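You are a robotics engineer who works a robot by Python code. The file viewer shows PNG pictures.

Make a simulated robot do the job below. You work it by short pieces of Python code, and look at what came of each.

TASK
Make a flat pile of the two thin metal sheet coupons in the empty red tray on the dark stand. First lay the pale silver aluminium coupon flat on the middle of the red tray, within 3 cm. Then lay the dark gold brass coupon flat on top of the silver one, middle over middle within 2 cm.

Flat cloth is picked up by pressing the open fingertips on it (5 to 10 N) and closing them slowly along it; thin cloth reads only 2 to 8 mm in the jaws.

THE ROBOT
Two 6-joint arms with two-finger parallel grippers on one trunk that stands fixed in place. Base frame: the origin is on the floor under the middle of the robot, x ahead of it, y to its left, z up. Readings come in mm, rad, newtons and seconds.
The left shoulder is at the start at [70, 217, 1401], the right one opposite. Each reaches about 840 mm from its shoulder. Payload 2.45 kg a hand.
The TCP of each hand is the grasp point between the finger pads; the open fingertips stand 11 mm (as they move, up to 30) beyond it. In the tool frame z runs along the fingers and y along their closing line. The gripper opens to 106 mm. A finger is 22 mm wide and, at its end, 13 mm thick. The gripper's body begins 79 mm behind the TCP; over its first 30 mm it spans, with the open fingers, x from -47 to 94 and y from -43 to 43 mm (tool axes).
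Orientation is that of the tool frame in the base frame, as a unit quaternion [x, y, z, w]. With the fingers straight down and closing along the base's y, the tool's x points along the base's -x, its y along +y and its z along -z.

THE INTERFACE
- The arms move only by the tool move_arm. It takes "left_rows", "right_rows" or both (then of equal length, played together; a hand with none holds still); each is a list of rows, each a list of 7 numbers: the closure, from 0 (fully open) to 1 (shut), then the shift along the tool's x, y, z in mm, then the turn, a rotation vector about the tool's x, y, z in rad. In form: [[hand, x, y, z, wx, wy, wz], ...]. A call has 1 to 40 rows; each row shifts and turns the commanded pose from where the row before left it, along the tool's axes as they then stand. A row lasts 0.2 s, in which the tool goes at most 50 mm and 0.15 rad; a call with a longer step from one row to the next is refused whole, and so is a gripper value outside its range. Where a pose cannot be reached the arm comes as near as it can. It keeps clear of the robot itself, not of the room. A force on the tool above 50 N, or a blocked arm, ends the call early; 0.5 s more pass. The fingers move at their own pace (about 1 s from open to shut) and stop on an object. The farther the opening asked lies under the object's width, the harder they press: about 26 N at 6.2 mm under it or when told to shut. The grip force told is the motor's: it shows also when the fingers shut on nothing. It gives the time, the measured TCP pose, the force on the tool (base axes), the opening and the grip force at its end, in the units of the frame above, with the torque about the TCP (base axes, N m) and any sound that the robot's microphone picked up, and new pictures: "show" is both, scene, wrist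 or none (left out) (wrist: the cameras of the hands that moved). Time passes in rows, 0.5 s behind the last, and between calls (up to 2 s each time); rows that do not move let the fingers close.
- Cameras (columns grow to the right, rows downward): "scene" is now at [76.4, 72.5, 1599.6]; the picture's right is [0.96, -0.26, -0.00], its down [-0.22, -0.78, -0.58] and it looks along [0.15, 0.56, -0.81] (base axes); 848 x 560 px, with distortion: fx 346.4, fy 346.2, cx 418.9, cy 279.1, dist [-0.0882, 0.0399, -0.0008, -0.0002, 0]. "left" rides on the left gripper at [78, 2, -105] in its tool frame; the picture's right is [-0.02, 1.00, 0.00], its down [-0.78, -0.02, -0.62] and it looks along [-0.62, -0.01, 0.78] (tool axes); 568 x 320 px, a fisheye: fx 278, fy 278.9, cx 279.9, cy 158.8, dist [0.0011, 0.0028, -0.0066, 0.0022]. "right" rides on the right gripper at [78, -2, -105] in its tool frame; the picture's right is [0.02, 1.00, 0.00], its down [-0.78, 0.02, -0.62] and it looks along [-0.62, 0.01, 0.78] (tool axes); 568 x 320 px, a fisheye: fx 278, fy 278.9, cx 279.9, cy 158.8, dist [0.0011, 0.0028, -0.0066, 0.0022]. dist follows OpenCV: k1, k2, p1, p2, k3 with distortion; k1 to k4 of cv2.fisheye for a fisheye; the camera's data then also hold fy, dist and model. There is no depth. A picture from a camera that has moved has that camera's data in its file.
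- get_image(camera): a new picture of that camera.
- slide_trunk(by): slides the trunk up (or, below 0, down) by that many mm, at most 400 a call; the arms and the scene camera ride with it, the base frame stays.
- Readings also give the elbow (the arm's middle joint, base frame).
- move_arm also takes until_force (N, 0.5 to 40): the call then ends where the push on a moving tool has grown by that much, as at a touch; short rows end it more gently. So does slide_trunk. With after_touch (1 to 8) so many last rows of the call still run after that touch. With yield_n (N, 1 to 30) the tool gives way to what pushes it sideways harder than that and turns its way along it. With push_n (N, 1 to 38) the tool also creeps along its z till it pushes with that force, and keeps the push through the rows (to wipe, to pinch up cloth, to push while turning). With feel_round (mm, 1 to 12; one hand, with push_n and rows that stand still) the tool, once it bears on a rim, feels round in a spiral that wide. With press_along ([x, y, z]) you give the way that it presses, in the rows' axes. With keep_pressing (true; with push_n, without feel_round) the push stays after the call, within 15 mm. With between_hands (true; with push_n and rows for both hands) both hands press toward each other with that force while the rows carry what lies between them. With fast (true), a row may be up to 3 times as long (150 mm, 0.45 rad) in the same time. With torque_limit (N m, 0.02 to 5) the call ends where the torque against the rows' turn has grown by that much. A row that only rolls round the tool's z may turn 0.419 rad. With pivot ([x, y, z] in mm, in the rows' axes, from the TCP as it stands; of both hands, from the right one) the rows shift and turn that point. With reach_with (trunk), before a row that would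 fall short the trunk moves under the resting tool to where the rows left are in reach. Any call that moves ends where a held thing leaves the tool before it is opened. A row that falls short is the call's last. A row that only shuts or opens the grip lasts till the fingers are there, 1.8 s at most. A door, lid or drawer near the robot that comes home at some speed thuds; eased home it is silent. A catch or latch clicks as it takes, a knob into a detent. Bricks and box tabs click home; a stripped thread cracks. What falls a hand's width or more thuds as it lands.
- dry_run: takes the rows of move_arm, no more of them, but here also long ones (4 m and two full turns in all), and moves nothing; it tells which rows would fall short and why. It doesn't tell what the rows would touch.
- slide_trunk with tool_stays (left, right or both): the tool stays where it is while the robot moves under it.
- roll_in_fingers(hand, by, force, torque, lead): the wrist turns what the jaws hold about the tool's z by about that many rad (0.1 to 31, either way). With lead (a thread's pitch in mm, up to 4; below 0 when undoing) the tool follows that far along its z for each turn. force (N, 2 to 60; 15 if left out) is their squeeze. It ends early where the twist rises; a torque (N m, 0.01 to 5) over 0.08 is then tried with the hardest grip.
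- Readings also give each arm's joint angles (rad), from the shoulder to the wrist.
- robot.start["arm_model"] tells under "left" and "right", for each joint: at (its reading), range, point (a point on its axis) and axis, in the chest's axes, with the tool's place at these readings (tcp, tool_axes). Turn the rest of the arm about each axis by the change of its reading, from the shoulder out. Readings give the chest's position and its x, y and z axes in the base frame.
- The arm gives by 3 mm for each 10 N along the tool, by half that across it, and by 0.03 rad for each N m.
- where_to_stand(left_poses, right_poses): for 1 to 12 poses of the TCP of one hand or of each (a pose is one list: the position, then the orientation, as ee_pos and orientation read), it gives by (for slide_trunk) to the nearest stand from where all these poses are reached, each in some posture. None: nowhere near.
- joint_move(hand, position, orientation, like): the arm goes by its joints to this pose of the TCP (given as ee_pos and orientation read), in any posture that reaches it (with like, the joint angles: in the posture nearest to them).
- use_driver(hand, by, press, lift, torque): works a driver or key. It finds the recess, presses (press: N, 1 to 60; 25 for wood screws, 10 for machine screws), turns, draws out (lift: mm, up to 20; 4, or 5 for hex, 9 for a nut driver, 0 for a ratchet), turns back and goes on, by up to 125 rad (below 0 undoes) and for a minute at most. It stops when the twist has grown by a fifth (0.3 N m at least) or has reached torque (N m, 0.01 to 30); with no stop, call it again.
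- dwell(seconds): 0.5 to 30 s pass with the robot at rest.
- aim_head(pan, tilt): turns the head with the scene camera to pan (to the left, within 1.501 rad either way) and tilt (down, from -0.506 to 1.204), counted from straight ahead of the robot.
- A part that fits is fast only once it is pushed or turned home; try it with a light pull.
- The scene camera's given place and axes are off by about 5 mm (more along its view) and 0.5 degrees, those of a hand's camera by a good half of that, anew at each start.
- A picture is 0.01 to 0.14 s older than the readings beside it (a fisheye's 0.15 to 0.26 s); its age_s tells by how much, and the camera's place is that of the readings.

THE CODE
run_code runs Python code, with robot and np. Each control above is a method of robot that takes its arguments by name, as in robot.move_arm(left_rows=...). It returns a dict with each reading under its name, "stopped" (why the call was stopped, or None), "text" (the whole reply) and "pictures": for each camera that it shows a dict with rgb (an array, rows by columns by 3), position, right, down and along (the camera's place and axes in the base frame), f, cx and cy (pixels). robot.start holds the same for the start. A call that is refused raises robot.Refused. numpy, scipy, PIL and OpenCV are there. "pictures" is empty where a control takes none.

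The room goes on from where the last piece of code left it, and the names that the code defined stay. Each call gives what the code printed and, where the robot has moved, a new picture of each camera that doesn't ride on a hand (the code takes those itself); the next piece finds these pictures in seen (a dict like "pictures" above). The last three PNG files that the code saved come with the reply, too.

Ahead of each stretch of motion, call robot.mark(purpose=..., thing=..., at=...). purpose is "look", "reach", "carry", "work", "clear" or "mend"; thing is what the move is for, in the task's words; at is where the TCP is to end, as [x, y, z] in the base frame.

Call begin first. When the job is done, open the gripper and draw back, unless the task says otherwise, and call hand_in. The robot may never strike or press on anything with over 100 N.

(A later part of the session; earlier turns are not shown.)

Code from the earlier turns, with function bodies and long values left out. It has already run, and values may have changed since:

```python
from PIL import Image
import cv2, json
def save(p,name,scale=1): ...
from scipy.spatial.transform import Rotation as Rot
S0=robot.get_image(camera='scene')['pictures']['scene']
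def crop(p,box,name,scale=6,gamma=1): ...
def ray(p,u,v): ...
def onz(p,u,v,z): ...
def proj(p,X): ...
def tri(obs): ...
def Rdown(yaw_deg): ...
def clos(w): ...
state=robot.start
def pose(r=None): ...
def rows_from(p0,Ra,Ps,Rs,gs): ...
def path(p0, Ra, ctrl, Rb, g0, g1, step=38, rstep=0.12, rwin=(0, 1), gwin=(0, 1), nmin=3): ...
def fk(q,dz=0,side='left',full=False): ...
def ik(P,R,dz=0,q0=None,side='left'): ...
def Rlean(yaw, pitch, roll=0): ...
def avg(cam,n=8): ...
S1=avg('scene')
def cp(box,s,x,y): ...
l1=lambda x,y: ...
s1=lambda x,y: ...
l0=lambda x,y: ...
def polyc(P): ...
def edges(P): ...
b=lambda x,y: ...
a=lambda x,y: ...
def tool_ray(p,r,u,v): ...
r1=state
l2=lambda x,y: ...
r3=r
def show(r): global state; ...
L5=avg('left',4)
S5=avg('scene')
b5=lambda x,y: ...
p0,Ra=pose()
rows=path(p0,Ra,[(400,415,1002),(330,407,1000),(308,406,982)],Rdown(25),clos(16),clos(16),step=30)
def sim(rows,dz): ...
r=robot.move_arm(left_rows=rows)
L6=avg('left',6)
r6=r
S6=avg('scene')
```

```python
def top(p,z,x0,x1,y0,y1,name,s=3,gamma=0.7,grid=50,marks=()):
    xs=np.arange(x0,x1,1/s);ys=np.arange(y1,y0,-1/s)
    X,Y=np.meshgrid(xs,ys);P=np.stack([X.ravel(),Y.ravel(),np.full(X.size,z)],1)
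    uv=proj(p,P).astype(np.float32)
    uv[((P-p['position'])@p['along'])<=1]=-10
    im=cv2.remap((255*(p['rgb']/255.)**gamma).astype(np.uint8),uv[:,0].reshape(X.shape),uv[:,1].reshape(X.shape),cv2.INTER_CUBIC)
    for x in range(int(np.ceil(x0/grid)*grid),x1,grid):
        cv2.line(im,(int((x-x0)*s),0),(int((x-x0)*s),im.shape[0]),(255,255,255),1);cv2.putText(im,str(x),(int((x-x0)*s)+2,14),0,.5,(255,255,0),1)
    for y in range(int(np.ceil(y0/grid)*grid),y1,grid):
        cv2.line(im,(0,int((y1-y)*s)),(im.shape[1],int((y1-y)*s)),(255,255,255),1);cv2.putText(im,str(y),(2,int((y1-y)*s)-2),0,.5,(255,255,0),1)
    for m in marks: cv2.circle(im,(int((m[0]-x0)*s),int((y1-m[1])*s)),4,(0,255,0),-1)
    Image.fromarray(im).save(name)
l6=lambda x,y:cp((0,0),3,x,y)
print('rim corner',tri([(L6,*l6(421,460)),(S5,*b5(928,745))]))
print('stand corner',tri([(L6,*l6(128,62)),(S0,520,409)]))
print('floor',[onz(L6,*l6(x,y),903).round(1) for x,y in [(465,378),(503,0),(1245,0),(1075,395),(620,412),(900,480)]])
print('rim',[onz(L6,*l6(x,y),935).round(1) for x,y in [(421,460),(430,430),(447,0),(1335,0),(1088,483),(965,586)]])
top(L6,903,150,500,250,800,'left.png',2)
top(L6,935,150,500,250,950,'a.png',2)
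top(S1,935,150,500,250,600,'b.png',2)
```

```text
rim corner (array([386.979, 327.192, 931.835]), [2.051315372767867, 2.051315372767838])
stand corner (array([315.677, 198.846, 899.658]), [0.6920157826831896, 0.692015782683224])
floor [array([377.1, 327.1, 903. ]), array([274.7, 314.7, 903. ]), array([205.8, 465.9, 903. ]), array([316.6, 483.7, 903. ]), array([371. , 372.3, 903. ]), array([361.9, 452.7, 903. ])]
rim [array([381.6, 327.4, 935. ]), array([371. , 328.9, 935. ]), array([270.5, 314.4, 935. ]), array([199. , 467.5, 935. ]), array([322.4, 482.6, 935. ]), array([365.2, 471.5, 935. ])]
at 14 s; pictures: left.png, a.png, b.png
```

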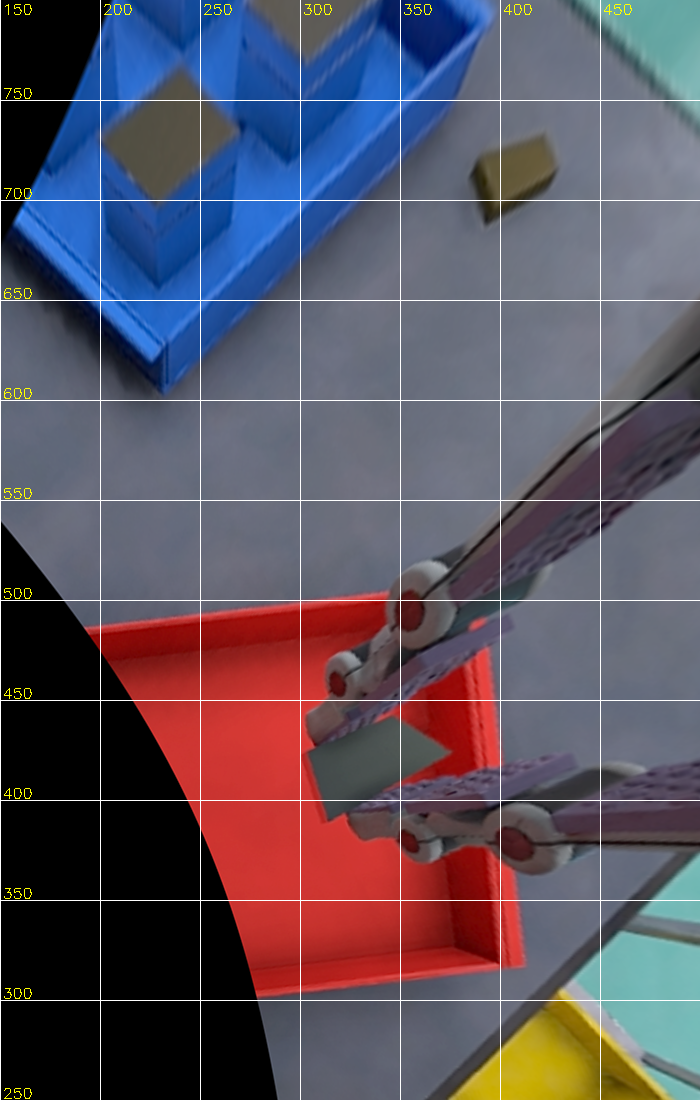

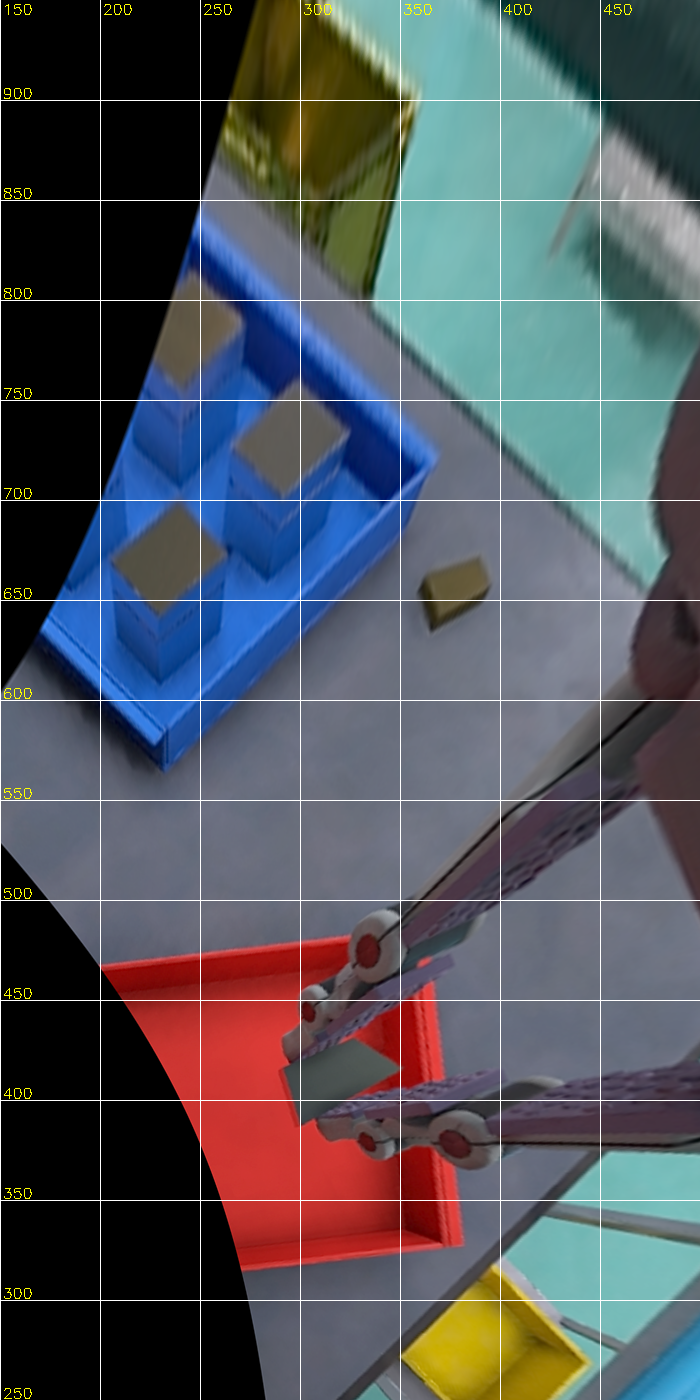

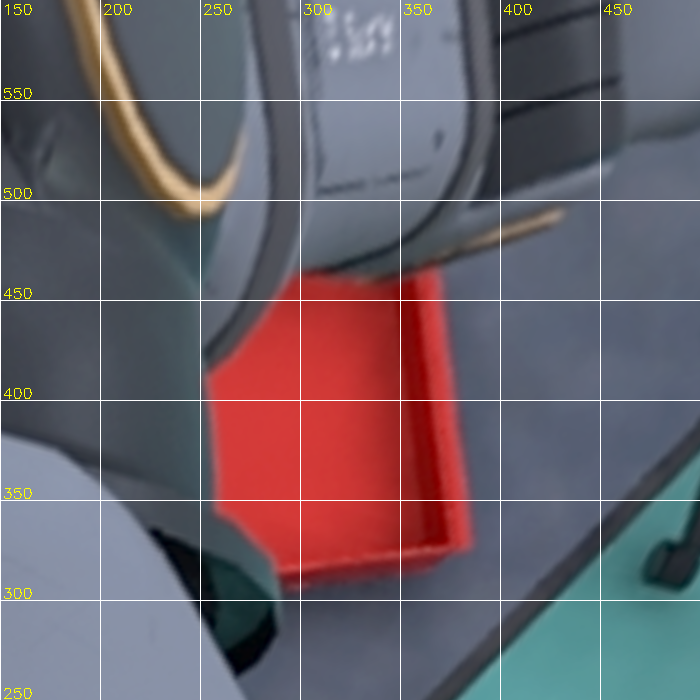

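```python
ux=np.array([np.cos(np.radians(7.5)),np.sin(np.radians(7.5)),0]);uy=np.array([-ux[1],ux[0],0])
c0=np.array([377,327.5,903.])
def cam_at(P,R):
    P6,R6=pose(r6);p=dict(L6);D=R*R6.inv()
    p['position']=P+D.apply(L6['position']-P6)
    for k in ('right','down','along'): p[k]=D.apply(L6[k])
    return p
for yaw in (25,45,60,75,97):
    p=cam_at(np.array([270,394,972.]),Rdown(yaw))
    print(yaw,[proj(p,c0+159*uy-L*ux)[0].round() for L in (190,220,250,280)])
for L in (180,210,240):
    C=c0+79.5*uy-L/2*ux
    for yaw,pit in ((25,0),(25,6),(45,6),(60,6),(75,6),(97,6)):
        out=[]
        for z in (905,940,955):
            R=Rlean(yaw,pit);P=np.array([C[0],C[1],z])-R.apply([0,0,29]);q,e=ik(P,R,60,state['left_joint angles']);out.append((float(round(e,1)),q.round(2)))
        print(C.round(),yaw,pit,out)
```

```text
25 [array([433.,   6.]), array([449., -32.]), array([462., -68.]), array([ 473., -100.])]
45 [array([442.,  62.]), array([468.,  34.]), array([492.,   9.]), array([513., -15.])]
60 [array([436., 100.]), array([465.,  81.]), array([493.,  64.]), array([517.,  48.])]
75 [array([420., 134.]), array([451., 123.]), array([479., 113.]), array([505., 103.])]
97 [array([386., 172.]), array([415., 171.]), array([442., 170.]), array([466., 169.])]
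[277. 395. 903.] 25 0 [(0.0, array([-0.6 ,  0.9 ,  0.  ,  1.88,  0.78, -1.19,  0.7 ])), (0.0, array([-0.7 ,  1.17,  0.  ,  1.99,  0.92, -1.08,  0.88])), (0.0, array([-0.81,  1.41,  0.  ,  2.03,  1.01, -0.93,  1.02]))]
[277. 395. 903.] 25 6 [(0.0, array([-0.69,  0.94,  0.  ,  1.95,  0.67, -1.06,  0.81])), (0.0, array([-0.84,  1.29,  0.  ,  2.06,  0.79, -0.91,  1.08])), (5.0, array([-0.96,  1.57,  0.  ,  2.09,  0.82, -0.76,  1.32]))]
[277. 395. 903.] 45 6 [(0.0, array([-0.66,  0.88,  0.  ,  1.95,  0.62, -1.13,  1.14])), (0.0, array([-0.77,  1.18,  0.  ,  2.06,  0.74, -1.04,  1.36])), (0.0, array([-0.92,  1.51,  0.  ,  2.1 ,  0.81, -0.84,  1.62]))]
[277. 395. 903.] 60 6 [(0.0, array([-0.63,  0.85,  0.  ,  1.94,  0.59, -1.19,  1.38])), (0.0, array([-0.72,  1.1 ,  0.  ,  2.05,  0.72, -1.12,  1.58])), (0.0, array([-0.8 ,  1.31,  0.  ,  2.1 ,  0.79, -1.02,  1.72]))]
[277. 395. 903.] 75 6 [(0.0, array([-0.6 ,  0.81,  0.  ,  1.94,  0.58, -1.24,  1.62])), (0.0, array([-0.68,  1.05,  0.  ,  2.05,  0.7 , -1.2 ,  1.79])), (0.0, array([-0.74,  1.21,  0.  ,  2.09,  0.78, -1.13,  1.9 ]))]
[277. 395. 903.] 97 6 [(0.0, array([-0.56,  0.78,  0.  ,  1.92,  0.57, -1.31,  1.97])), (0.0, array([-0.62,  0.98,  0.  ,  2.02,  0.7 , -1.29,  2.12])), (0.0, array([-0.67,  1.11,  0.  ,  2.07,  0.77, -1.24,  2.21]))]
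[263. 393. 903.] 25 0 [(0.0, array([-0.67,  0.95,  0.  ,  1.92,  0.79, -1.13,  0.75])), (0.0, array([-0.81,  1.3 ,  0.  ,  2.03,  0.94, -0.96,  0.98])), (5.0, array([-0.93,  1.57,  0.  ,  2.06,  1.01, -0.79,  1.16]))]
[263. 393. 903.] 25 6 [(0.0, array([-0.76,  0.99,  0.  ,  1.98,  0.67, -1.  ,  0.87])), (0.7, array([-1.02,  1.57,  0.  ,  2.09,  0.74, -0.71,  1.38])), (11.1, array([-0.99,  1.57,  0.  ,  2.11,  0.76, -0.76,  1.37]))]
[263. 393. 903.] 45 6 [(0.0, array([-0.73,  0.93,  0.  ,  1.98,  0.62, -1.08,  1.2 ])), (0.0, array([-0.88,  1.31,  0.  ,  2.09,  0.73, -0.93,  1.5 ])), (5.9, array([-0.98,  1.57,  0.  ,  2.12,  0.76, -0.8 ,  1.72]))]
[263. 393. 903.] 60 6 [(0.0, array([-0.7 ,  0.89,  0.  ,  1.98,  0.59, -1.14,  1.43])), (0.0, array([-0.82,  1.21,  0.  ,  2.09,  0.72, -1.04,  1.68])), (1.8, array([-0.97,  1.57,  0.  ,  2.13,  0.78, -0.84,  1.97]))]
[263. 393. 903.] 75 6 [(0.0, array([-0.66,  0.86,  0.  ,  1.97,  0.58, -1.2 ,  1.67])), (0.0, array([-0.77,  1.13,  0.  ,  2.08,  0.71, -1.12,  1.88])), (0.0, array([-0.87,  1.39,  0.  ,  2.12,  0.79, -0.99,  2.06]))]
[263. 393. 903.] 97 6 [(0.0, array([-0.62,  0.82,  0.  ,  1.95,  0.58, -1.27,  2.02])), (0.0, array([-0.71,  1.06,  0.  ,  2.06,  0.72, -1.22,  2.19])), (0.0, array([-0.77,  1.23,  0.  ,  2.1 ,  0.79, -1.14,  2.31]))]
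[248. 391. 903.] 25 0 [(0.0, array([-0.74,  1.01,  0.  ,  1.95,  0.79, -1.07,  0.8 ])), (1.1, array([-1.  ,  1.57,  0.  ,  2.06,  0.94, -0.74,  1.21])), (11.4, array([-0.96,  1.57,  0.  ,  2.08,  0.96, -0.78,  1.21]))]
[248. 391. 903.] 25 6 [(0.0, array([-0.84,  1.04,  0.  ,  2.01,  0.65, -0.95,  0.94])), (6.2, array([-1.06,  1.57,  0.  ,  2.1 ,  0.68, -0.71,  1.43])), (16.8, array([-1.03,  1.57,  0.  ,  2.13,  0.7 , -0.76,  1.43]))]
[248. 391. 903.] 45 6 [(0.0, array([-0.8 ,  0.98,  0.  ,  2.01,  0.61, -1.03,  1.26])), (1.2, array([-1.05,  1.57,  0.  ,  2.12,  0.68, -0.76,  1.78])), (11.5, array([-1.02,  1.57,  0.  ,  2.14,  0.71, -0.81,  1.77]))]
[248. 391. 903.] 60 6 [(0.0, array([-0.76,  0.94,  0.  ,  2.01,  0.59, -1.1 ,  1.49])), (0.0, array([-0.93,  1.36,  0.  ,  2.12,  0.71, -0.92,  1.83])), (7.6, array([-1.01,  1.57,  0.  ,  2.15,  0.73, -0.84,  2.02]))]
[248. 391. 903.] 75 6 [(0.0, array([-0.73,  0.9 ,  0.  ,  2.  ,  0.58, -1.16,  1.72])), (0.0, array([-0.86,  1.25,  0.  ,  2.11,  0.71, -1.03,  1.99])), (3.8, array([-0.99,  1.57,  0.  ,  2.15,  0.76, -0.86,  2.26]))]
[248. 391. 903.] 97 6 [(0.0, array([-0.68,  0.86,  0.  ,  1.98,  0.59, -1.23,  2.06])), (0.0, array([-0.79,  1.15,  0.  ,  2.09,  0.73, -1.14,  2.28])), (0.0, array([-0.91,  1.46,  0.  ,  2.14,  0.82, -0.97,  2.5 ]))]
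at 14 s; pictures: none, as the robot has not moved
```

```python
p0,Ra=pose()
rows=path(p0,Ra,[(275,396,972),(268,394,956)],Rdown(55),clos(16),clos(16),step=20,rstep=0.13)
print(len(rows),robot.dry_run(left_rows=rows)['text']);sim(rows,60)
robot.mark(purpose='carry',thing='silver aluminium coupon',at=[266,394,933])
r=robot.move_arm(left_rows=rows);show(r)
L7=avg('left',6);r7=r
save(L7,'left.png',3)
top(L7,903,100,450,280,560,'a.png',3)
```

```text
6 every row is in reach
[302. 406. 981.] 0.0 [-0.6   1.14  0.    1.94  0.96 -1.16  0.85] [  25.  488. 1342.]
[293. 403. 977.] 0.0 [-0.64  1.17  0.    1.96  0.95 -1.13  0.99] [  24.  490. 1350.]
[284. 400. 973.] 0.0 [-0.68  1.18  0.    1.98  0.94 -1.1   1.12] [  21.  492. 1354.]
[276. 397. 967.] 0.0 [-0.71  1.16  0.    1.98  0.92 -1.08  1.24] [  17.  490. 1352.]
[270. 395. 959.] 0.0 [-0.71  1.12  0.    1.98  0.88 -1.08  1.34] [   9.  485. 1345.]
[268. 394. 956.] 0.0 [-0.71  1.1   0.    1.97  0.87 -1.09  1.37] [   5.  482. 1340.]
clock: 15.9
left_ee_pos: [269.9, 393.3, 958.5]
left_orientation: [-0.463, 0.886, 0.0, -0.001]
left_wrist_force: [0.6, 0.7, 0.5]
left_wrist_torque: [0.0, 0.02, 0.02]
left_gripper_width: 25.6
left_gripper_force: 25.4
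left_joint angles: [-0.712, 1.1, 0.0, 1.976, 0.867, -1.084, 1.37]
right_ee_pos: [641.5, -215.1, 1088.9]
trunk travel left (down, up): [-937.0, 3.0]
chest position: [4.7, 1.2, 1465.2]
stopped None
at 16 s; pictures: scene, left.png, a.png
```

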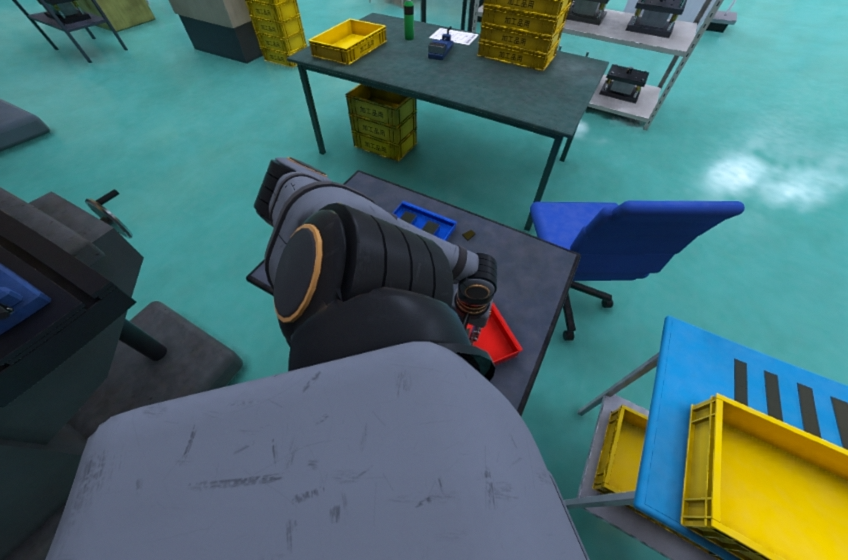

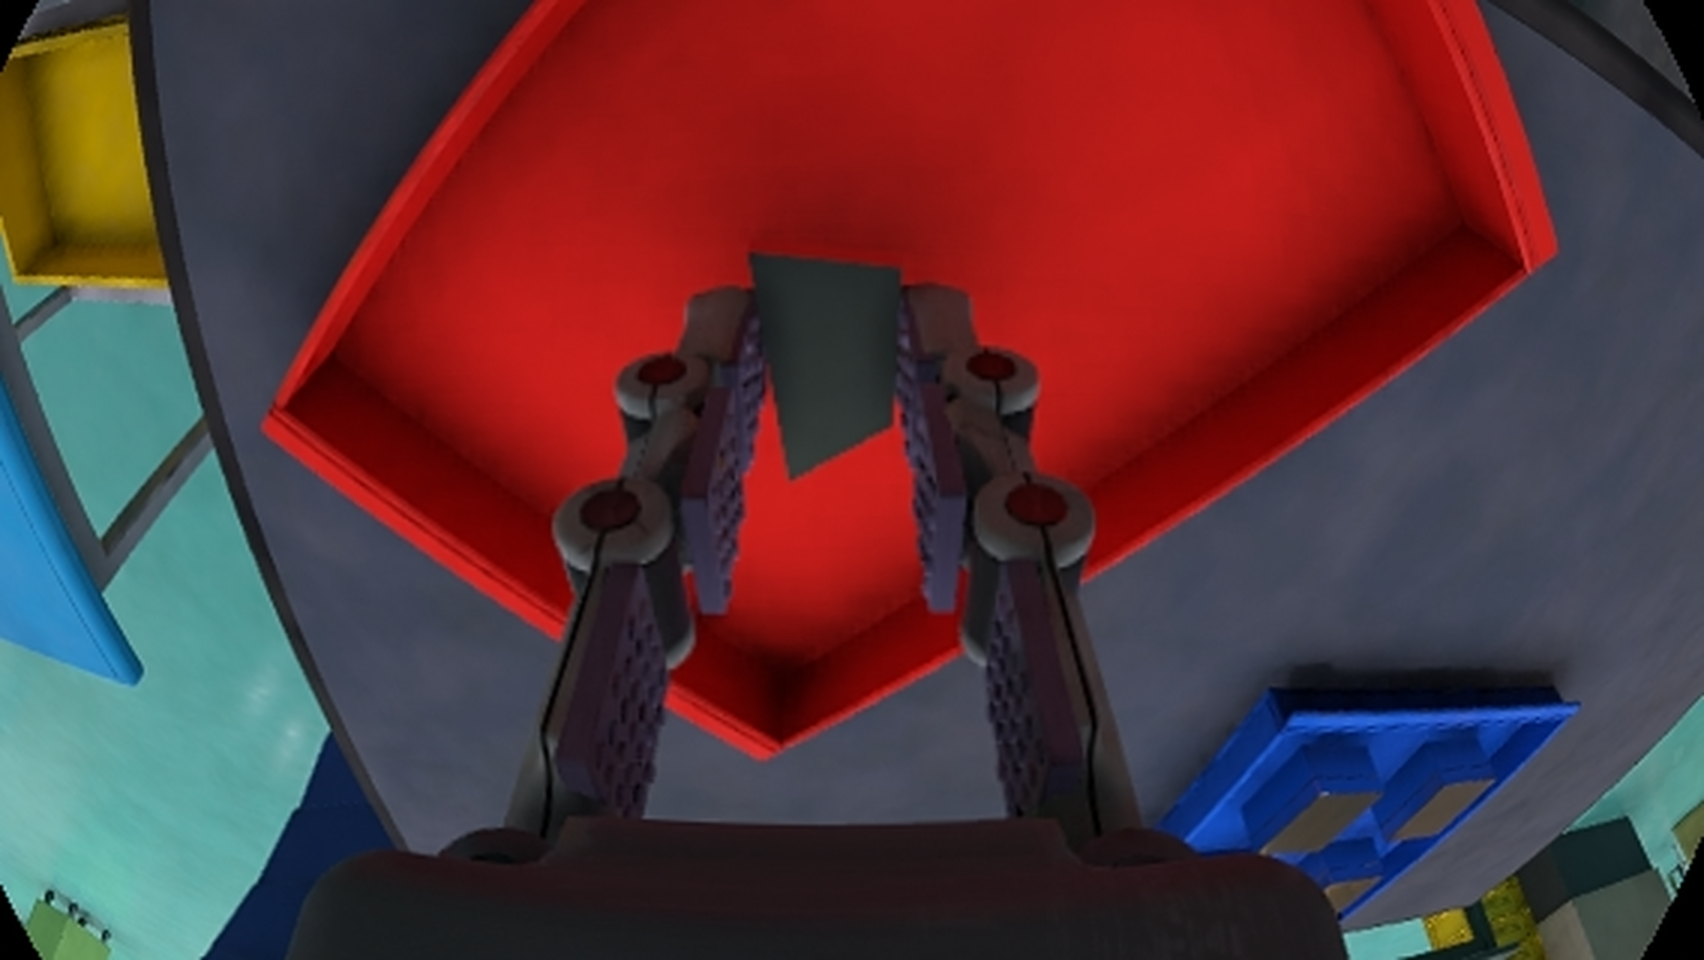

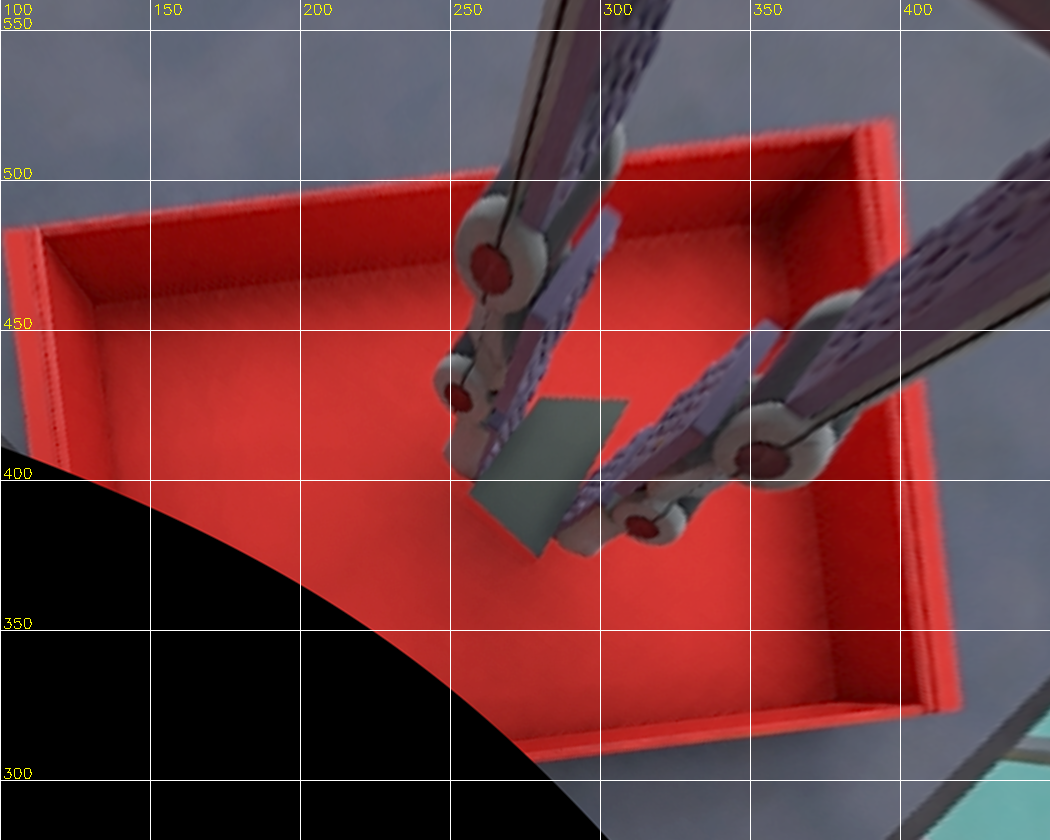

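```python
for z in (930,932,935):
    P=np.array([onz(L7,*l6(x,y),z) for x,y in [(262,428),(765,762),(1558,252)]]);print(P.round(1),((P[0]+P[2])/2).round(1))
print(tri([(L6,*l6(421,460)),(L7,*l6(262,428))]))
# coupon in tool frame
At=[]
for x,y in [(750,252),(792,482),(892,427),(902,267)]:
    o,d=tool_ray(L7,r7,*l6(x,y));At.append(o+d*(24.5-o[2])/d[2])
At=np.array(At);edges(At)
TC=np.array([254.5,392.])
p0,Ra=pose()
g=clos(16)
rows=path(p0,Ra,[(256,392,952),(255,392,938)],Ra,g,g,step=6.5)
rows+= [[g,0,0,1.2,0,0,0]]*10
print(len(rows),robot.dry_run(left_rows=rows)['text'])
robot.mark(purpose='carry',thing='silver aluminium coupon',at=[255,392,933])
r=robot.move_arm(left_rows=rows,until_force=2.5);show(r)
L8=avg('left',6);r8=r
save(L8,'left.png',3)
```

```text
[[386.5 324.9 930. ]
 [367.5 489.2 930. ]
 [121.5 457.7 930. ]] [254.  391.3 930. ]
[[384.1 325.  932. ]
 [365.3 486.9 932. ]
 [123.  455.8 932. ]] [253.5 390.4 932. ]
[[380.4 325.1 935. ]
 [362.1 483.3 935. ]
 [125.3 452.9 935. ]] [252.9 389.  935. ]
(array([388.66 , 324.951, 927.943]), [0.2520890094690638, 0.25208900946917884])
    [ 23.5 -14.5  24.5] 49.4 174.9
    [-25.7 -10.2  24.5] 23.6 56.8
    [-12.8   9.6  24.5] 32.9 2.3
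    [20.1 10.9 24.5] 25.7 -82.4
   centre [ 1.874 -1.884]
16 every row is in reach
clock: 18.8
left_ee_pos: [254.1, 391.3, 933.2]
left_orientation: [-0.463, 0.886, -0.002, -0.001]
left_wrist_force: [0.6, -1.5, 2.0]
left_wrist_torque: [-0.01, 0.01, -0.05]
left_gripper_width: 25.6
left_gripper_force: 25.3
left_joint angles: [-0.71, 0.972, 0.0, 1.932, 0.785, -1.093, 1.297]
right_ee_pos: [641.5, -215.0, 1088.8]
trunk travel left (down, up): [-937.0, 3.0]
chest position: [4.6, 1.2, 1465.2]
stopped in row 12 (left hand): the force on the tool changed by as much as was asked; the commanded pose now lies on the row's line, as far along as the tool got
stopped stopped in row 12 (left hand): the force on the tool changed by as much as was asked; the commanded pose now lies on the row's line, as far along as the tool got
at 19 s; pictures: scene, left.png
```

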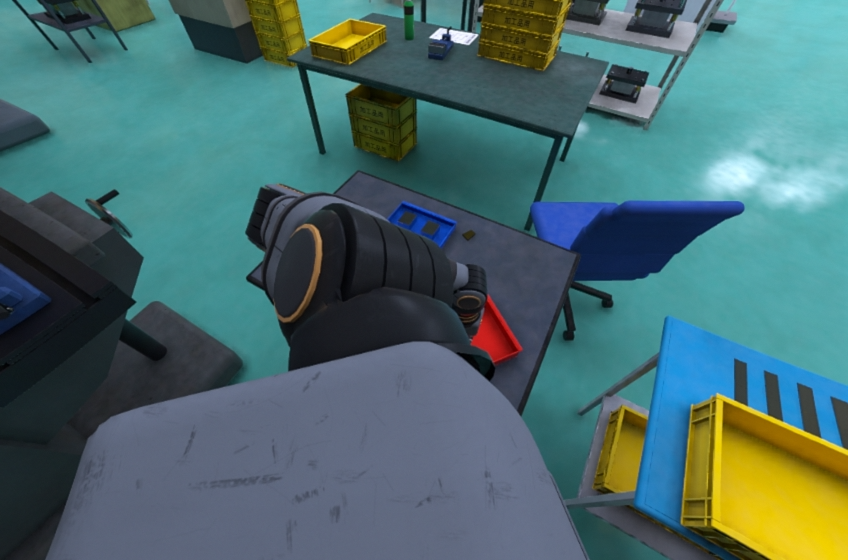

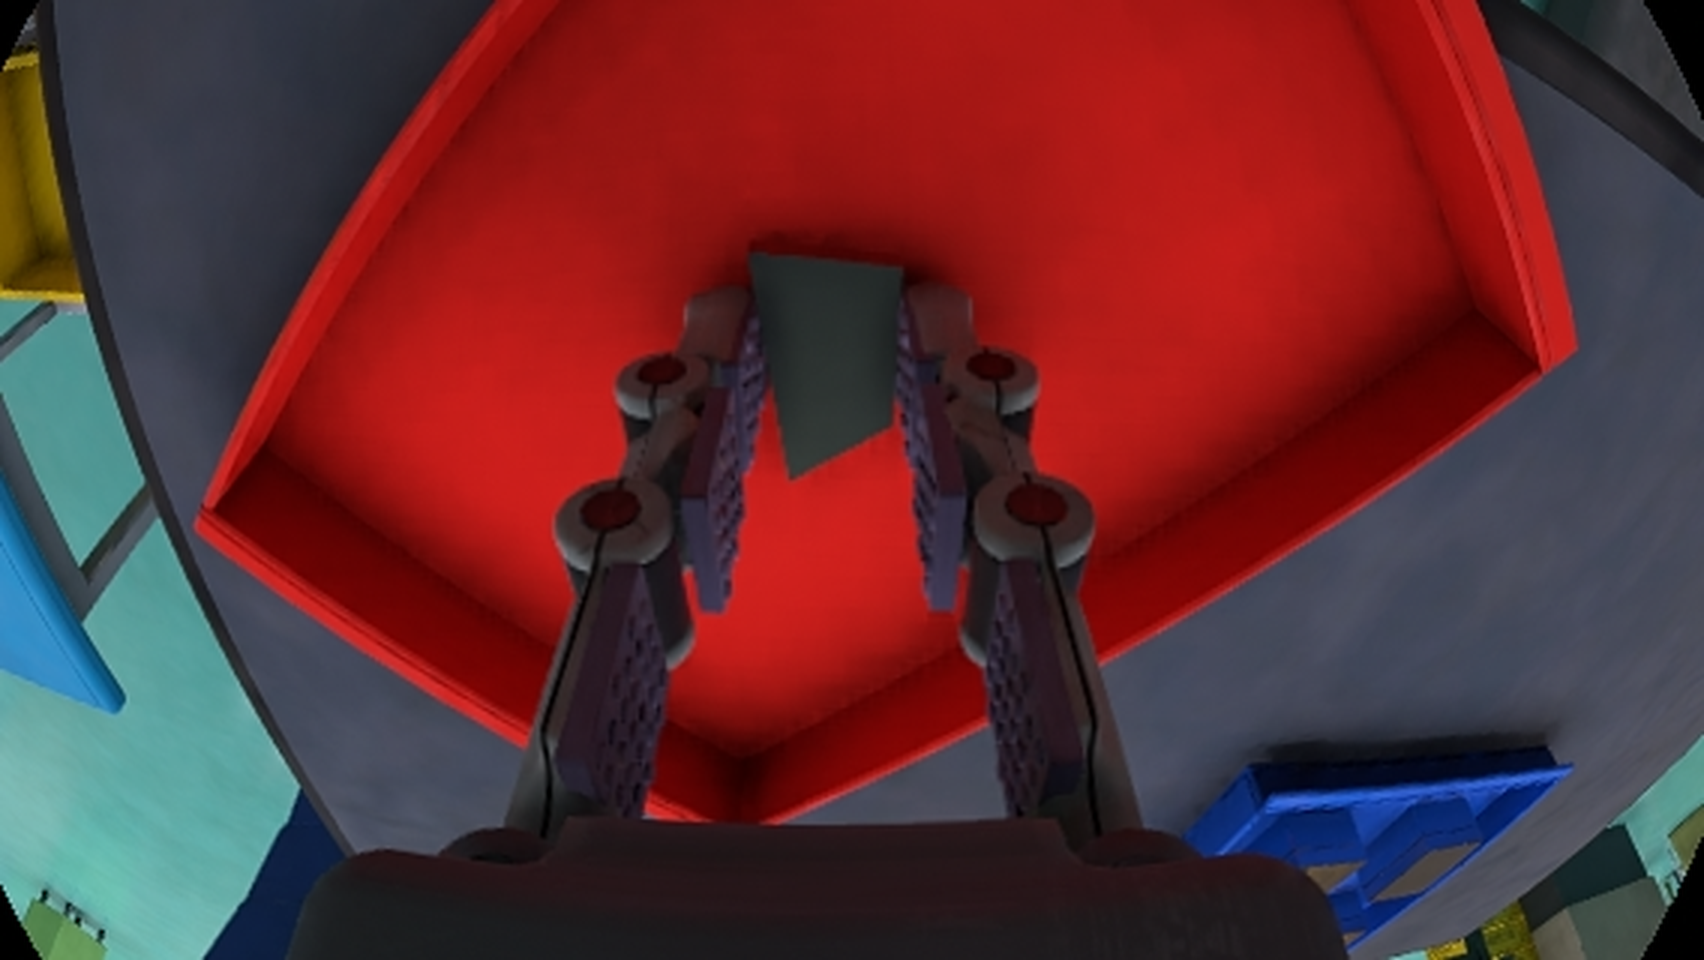

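```python
S8=avg('scene',10)
top(L6,900,320,460,660,800,'left.png',7,grid=20)
top(S8,905,320,460,660,800,'a.png',7,grid=20)
top(S8,929,320,460,660,800,'b.png',7,grid=20)
```

```text
at 19 s; pictures: left.png, a.png, b.png
```

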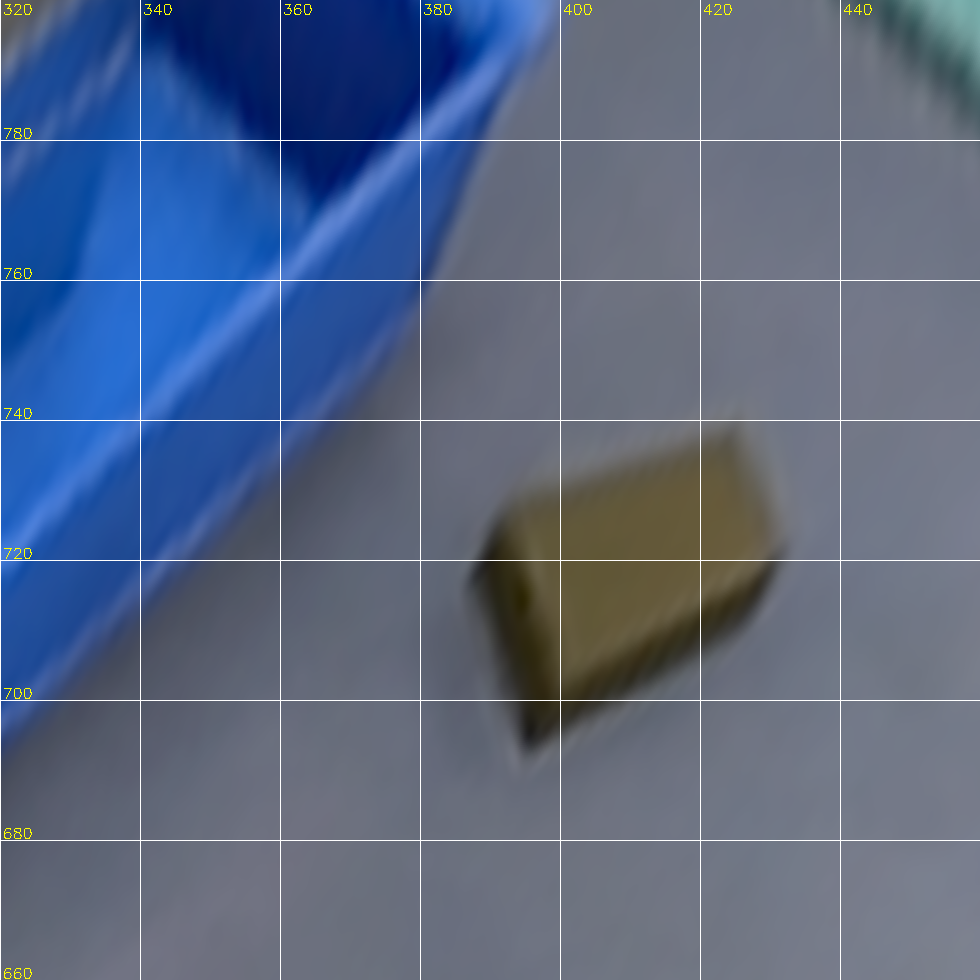

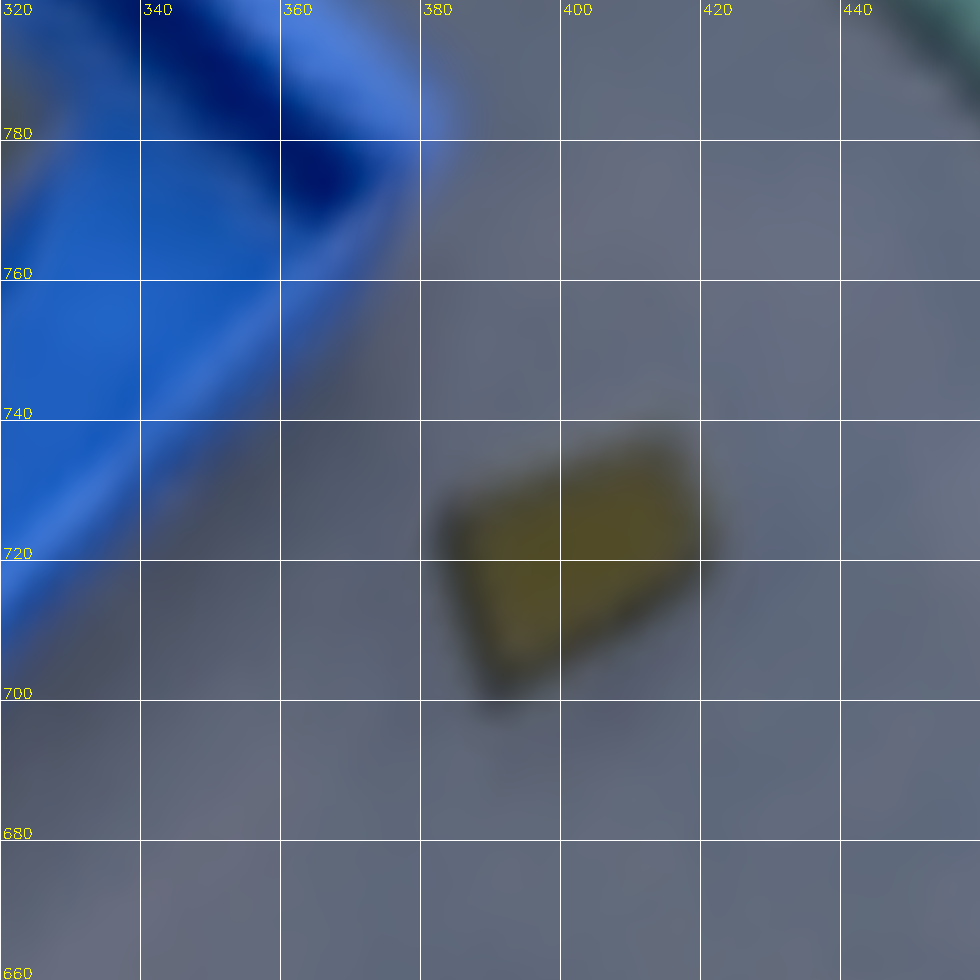

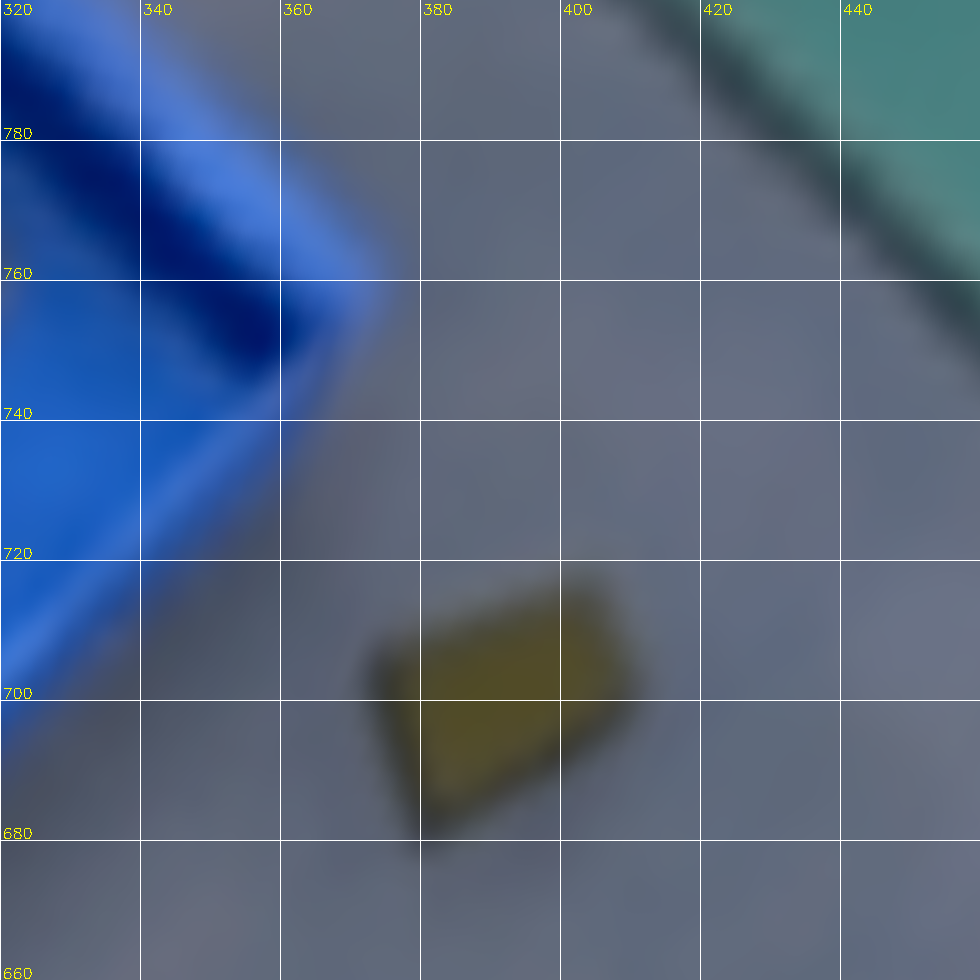

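```python
Bc=np.array([405,714,900.5])
for dz in (-70,-80,-90):
    for pit in (3,4,5,6):
        out=[]
        for h in (0,45):
            R=Rlean(24.5,pit);P=Bc+[0,0,h]-R.apply([0,0,29]);q,e=ik(P,R,dz);out.append((float(round(e,1)),q.round(2)))
        print(dz,pit,out)
for rr,dz in ((r1,0),(r3,0),(r6,64),(r8,64)):
    print(fk(rr['left_joint angles'],dz)[0]-rr['left_ee_pos'])
Rb=Rlean(24.5,4)
Pb=Bc-Rb.apply([0,0,29.5]);print(Pb)
p0,Ra=pose()
gO=clos(35)
rel=[[clos(w),0,0,0,0,0,0] for w in (29,35)]
up=rows_from(p0,Ra,[p0+[0,0,5],p0+[0.5,0,14]],[Ra,Ra],[gO,gO])
p1=p0+[0.5,0,14]
rest=path(p1,Ra,[(262,392,985),(335,410,985),(440,560,1020),Pb+[0,0,144+45]],Rb,gO,gO,step=45)
print(len(rel+up+rest),robot.dry_run(left_rows=rel+up+rest)['text']);sim(up+rest,60)
```

```text
-70 3 [(0.0, array([ 0.64,  0.96,  0.  ,  0.47,  0.75, -1.38, -0.41])), (0.0, array([ 0.53,  1.05,  0.  ,  0.67,  0.86, -1.5 , -0.32]))]
-70 4 [(0.0, array([ 0.57,  0.98,  0.  ,  0.54,  0.81, -1.38, -0.38])), (0.0, array([ 0.48,  1.07,  0.  ,  0.72,  0.91, -1.48, -0.29]))]
-70 5 [(0.0, array([ 0.5 ,  1.  ,  0.  ,  0.6 ,  0.87, -1.37, -0.35])), (0.0, array([ 0.42,  1.09,  0.  ,  0.76,  0.96, -1.46, -0.27]))]
-70 6 [(0.0, array([ 0.45,  1.01,  0.  ,  0.65,  0.91, -1.35, -0.33])), (0.0, array([ 0.37,  1.11,  0.  ,  0.8 ,  1.01, -1.43, -0.25]))]
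-80 3 [(0.0, array([ 0.6 ,  0.98,  0.  ,  0.53,  0.78, -1.41, -0.38])), (0.0, array([ 0.52,  1.06,  0.  ,  0.7 ,  0.88, -1.52, -0.3 ]))]
-80 4 [(0.0, array([ 0.54,  1.  ,  0.  ,  0.59,  0.84, -1.4 , -0.35])), (0.0, array([ 0.47,  1.08,  0.  ,  0.75,  0.93, -1.5 , -0.28]))]
-80 5 [(0.0, array([ 0.48,  1.02,  0.  ,  0.64,  0.89, -1.39, -0.33])), (0.0, array([ 0.41,  1.1 ,  0.  ,  0.78,  0.98, -1.48, -0.26]))]
-80 6 [(0.0, array([ 0.42,  1.04,  0.  ,  0.69,  0.94, -1.37, -0.31])), (0.0, array([ 0.36,  1.13,  0.  ,  0.82,  1.03, -1.45, -0.24]))]
-90 3 [(0.0, array([ 0.57,  1.  ,  0.  ,  0.58,  0.81, -1.44, -0.36])), (0.0, array([ 0.51,  1.08,  0.  ,  0.73,  0.89, -1.54, -0.29]))]
-90 4 [(0.0, array([ 0.51,  1.02,  0.  ,  0.63,  0.86, -1.43, -0.33])), (0.0, array([ 0.46,  1.1 ,  0.  ,  0.77,  0.94, -1.52, -0.27]))]
-90 5 [(0.0, array([ 0.46,  1.04,  0.  ,  0.68,  0.91, -1.41, -0.31])), (0.0, array([ 0.41,  1.12,  0.  ,  0.81,  1.  , -1.5 , -0.25]))]
-90 6 [(0.0, array([ 0.4 ,  1.06,  0.  ,  0.72,  0.96, -1.39, -0.29])), (0.0, array([ 0.35,  1.14,  0.  ,  0.84,  1.05, -1.47, -0.22]))]
[-4.354 -0.069  2.878]
[-3.635  0.41   3.959]
[-2.088  1.073  3.557]
[-2.311 -0.279  2.022]
[403.127 713.147 929.928]
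17 every row is in reach
[254. 391. 938.] 0.0 [-0.72  1.02  0.    1.95  0.81 -1.08  1.32] [ -11.  470. 1324.]
[255. 391. 947.] 0.0 [-0.75  1.09  0.    1.98  0.85 -1.05  1.38] [  -2.  481. 1341.]
[258. 392. 955.] 0.0 [-0.77  1.16  0.    2.    0.88 -1.03  1.41] [   8.  490. 1355.]
[272. 398. 969.] 0.0 [-0.76  1.25  0.    2.    0.94 -1.01  1.41] [  26.  499. 1372.]
[299. 416. 982.] 0.0 [-0.67  1.25  0.    1.94  1.02 -1.05  1.29] [  36.  500. 1370.]
[328. 444. 993.] 0.0 [-0.55  1.22  0.    1.84  1.08 -1.12  1.12] [  43.  497. 1359.]
[ 353.  476. 1005.] 0.0 [-0.43  1.19  0.    1.73  1.12 -1.19  0.94] [  52.  494. 1349.]
[ 373.  510. 1018.] 0.0 [-0.31  1.17  0.    1.61  1.14 -1.25  0.76] [  62.  491. 1341.]
[ 390.  546. 1033.] 0.0 [-0.2   1.15  0.    1.48  1.15 -1.3   0.59] [  75.  488. 1336.]
[ 401.  583. 1049.] 0.0 [-0.08  1.13  0.    1.34  1.15 -1.35  0.41] [  90.  486. 1333.]
[ 408.  621. 1067.] 0.0 [ 0.05  1.12  0.    1.2   1.12 -1.4   0.23] [ 106.  485. 1333.]
[ 410.  658. 1086.] 0.0 [ 0.19  1.11  0.    1.04  1.08 -1.45  0.04] [ 125.  483. 1336.]
[ 408.  688. 1103.] 0.0 [ 0.32  1.1   0.    0.9   1.01 -1.49 -0.12] [ 142.  482. 1342.]
[ 405.  706. 1114.] 0.0 [ 0.42  1.09  0.    0.8   0.96 -1.5  -0.23] [ 153.  481. 1348.]
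[ 403.  713. 1119.] 0.0 [ 0.46  1.09  0.    0.76  0.94 -1.51 -0.27] [ 158.  481. 1351.]
at 19 s; pictures: scene
```

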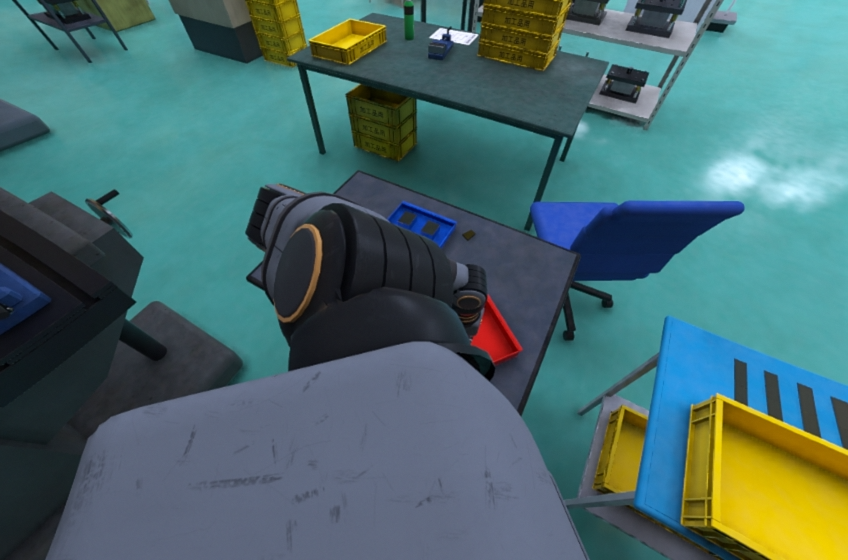

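```python
robot.mark(purpose='clear',thing='silver aluminium coupon',at=[255,391,947])
r=robot.move_arm(left_rows=rel+up);show(r)
L9=avg('left',6);r9=r
save(L9,'left.png',2)
top(L9,908.5,200,310,340,450,'a.png',8,grid=10,marks=[TC])
```

```text
clock: 20.6
left_ee_pos: [253.9, 392.7, 946.1]
left_orientation: [-0.463, 0.887, 0.003, 0.001]
left_wrist_force: [-0.2, -0.3, -0.2]
left_wrist_torque: [-0.01, -0.05, 0.01]
left_gripper_width: 34.4
left_gripper_force: 0.0
left_joint angles: [-0.75, 1.073, 0.0, 1.976, 0.822, -1.059, 1.374]
right_ee_pos: [641.7, -215.0, 1088.9]
trunk travel left (down, up): [-937.0, 3.0]
chest position: [4.8, 1.2, 1465.2]
stopped None
at 21 s; pictures: scene, left.png, a.png
```

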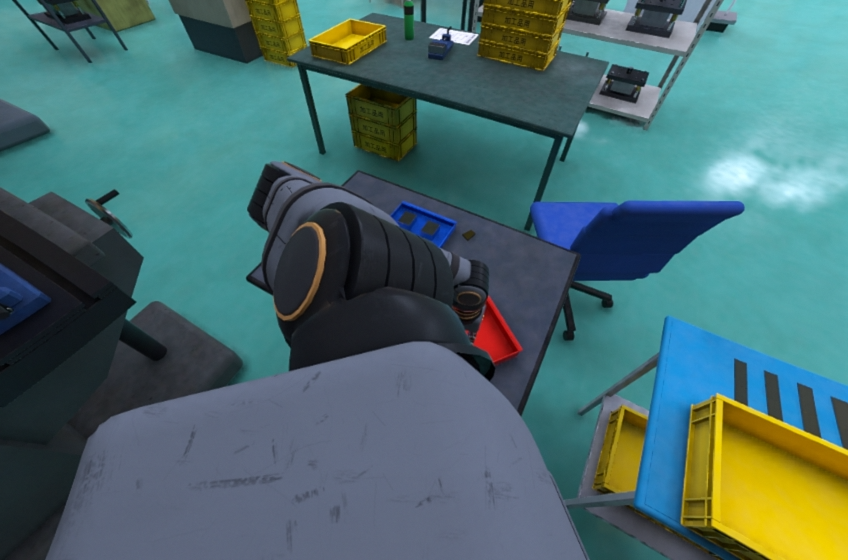

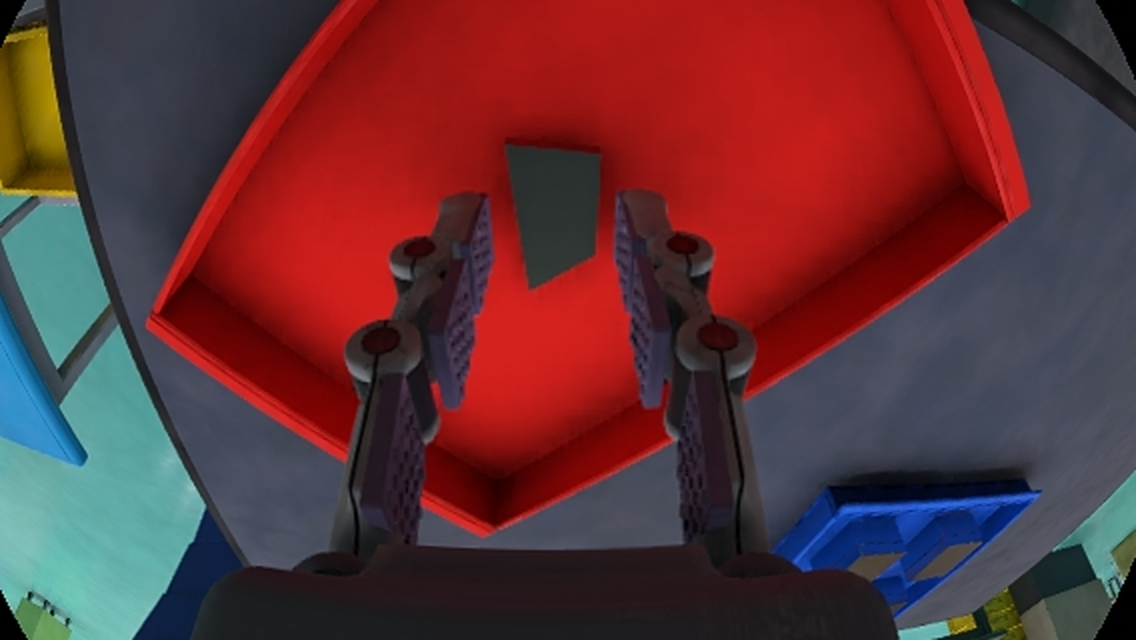

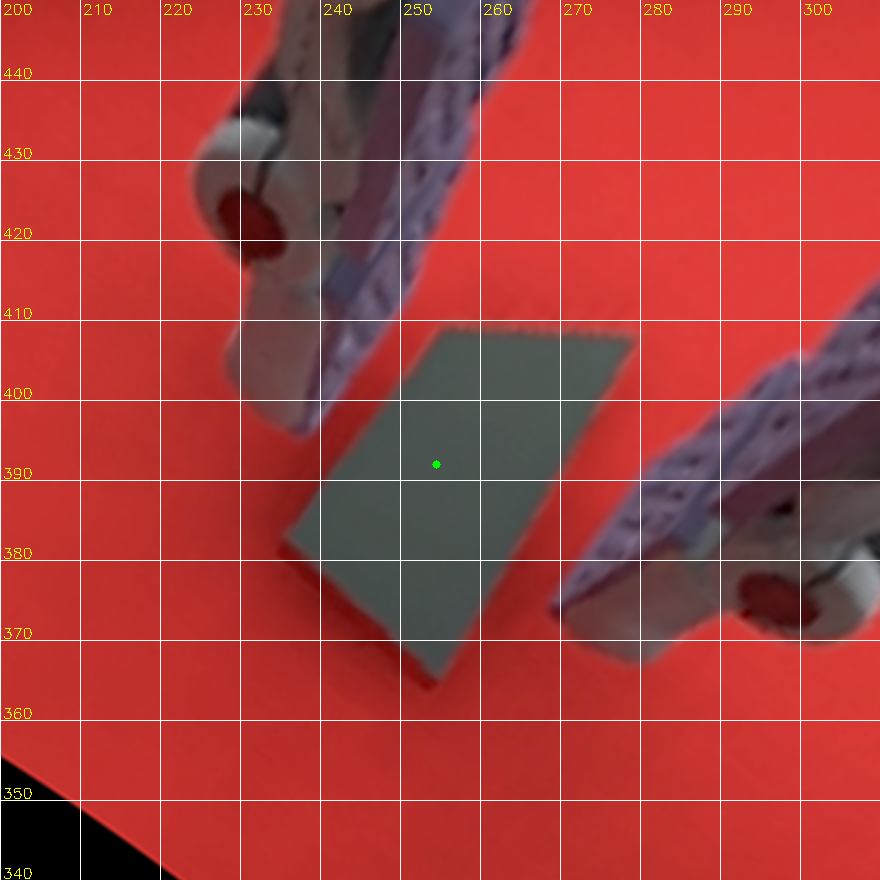

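```python
robot.mark(purpose='reach',thing='brass coupon',at=[403,713,930])
p0,Ra=pose()
rest=path(p0,Ra,[(262,392,985),(335,410,985),(440,560,1020),Pb+[0,0,140+48]],Rb,gO,gO,step=45)
print(robot.dry_run(left_rows=rest)['text'])
r=robot.move_arm(left_rows=rest);show(r)
L10=avg('left',4);r10=r
assert r['stopped'] is None and abs(r['left_ee_pos'][2]-1118)<8
r=robot.slide_trunk(by=-140);show(r);print(r['right_wrist_force'])
L11=avg('left',6);r11=r
save(L11,'left.png',3)
top(L11,905.5,330,460,660,790,'a.png',7,grid=10)
```

```text
every row is in reach
clock: 24.5
left_ee_pos: [402.5, 715.1, 1118.0]
left_orientation: [-0.213, 0.977, 0.003, 0.034]
left_wrist_force: [0.6, -1.3, -0.5]
left_wrist_torque: [0.01, 0.01, -0.01]
left_gripper_width: 34.4
left_gripper_force: 0.1
left_joint angles: [0.431, 1.105, 0.0, 0.768, 0.97, -1.501, -0.271]
right_ee_pos: [641.7, -215.0, 1088.9]
trunk travel left (down, up): [-937.0, 3.0]
chest position: [4.7, 2.8, 1463.8]
stopped None
clock: 26.9
left_ee_pos: [401.2, 715.1, 978.0]
left_orientation: [-0.213, 0.977, 0.003, 0.034]
left_wrist_force: [-0.4, -0.7, -0.4]
left_wrist_torque: [0.01, -0.01, 0.01]
left_gripper_width: 34.4
left_gripper_force: 0.2
left_joint angles: [0.429, 1.105, 0.0, 0.77, 0.972, -1.501, -0.269]
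right_ee_pos: [640.3, -214.8, 950.5]
trunk travel left (down, up): [-797.0, 143.0]
chest position: [4.6, 1.7, 1326.1]
stopped None
[0.5, 1.0, 0.2]
at 27 s; pictures: scene, left.png, a.png
```

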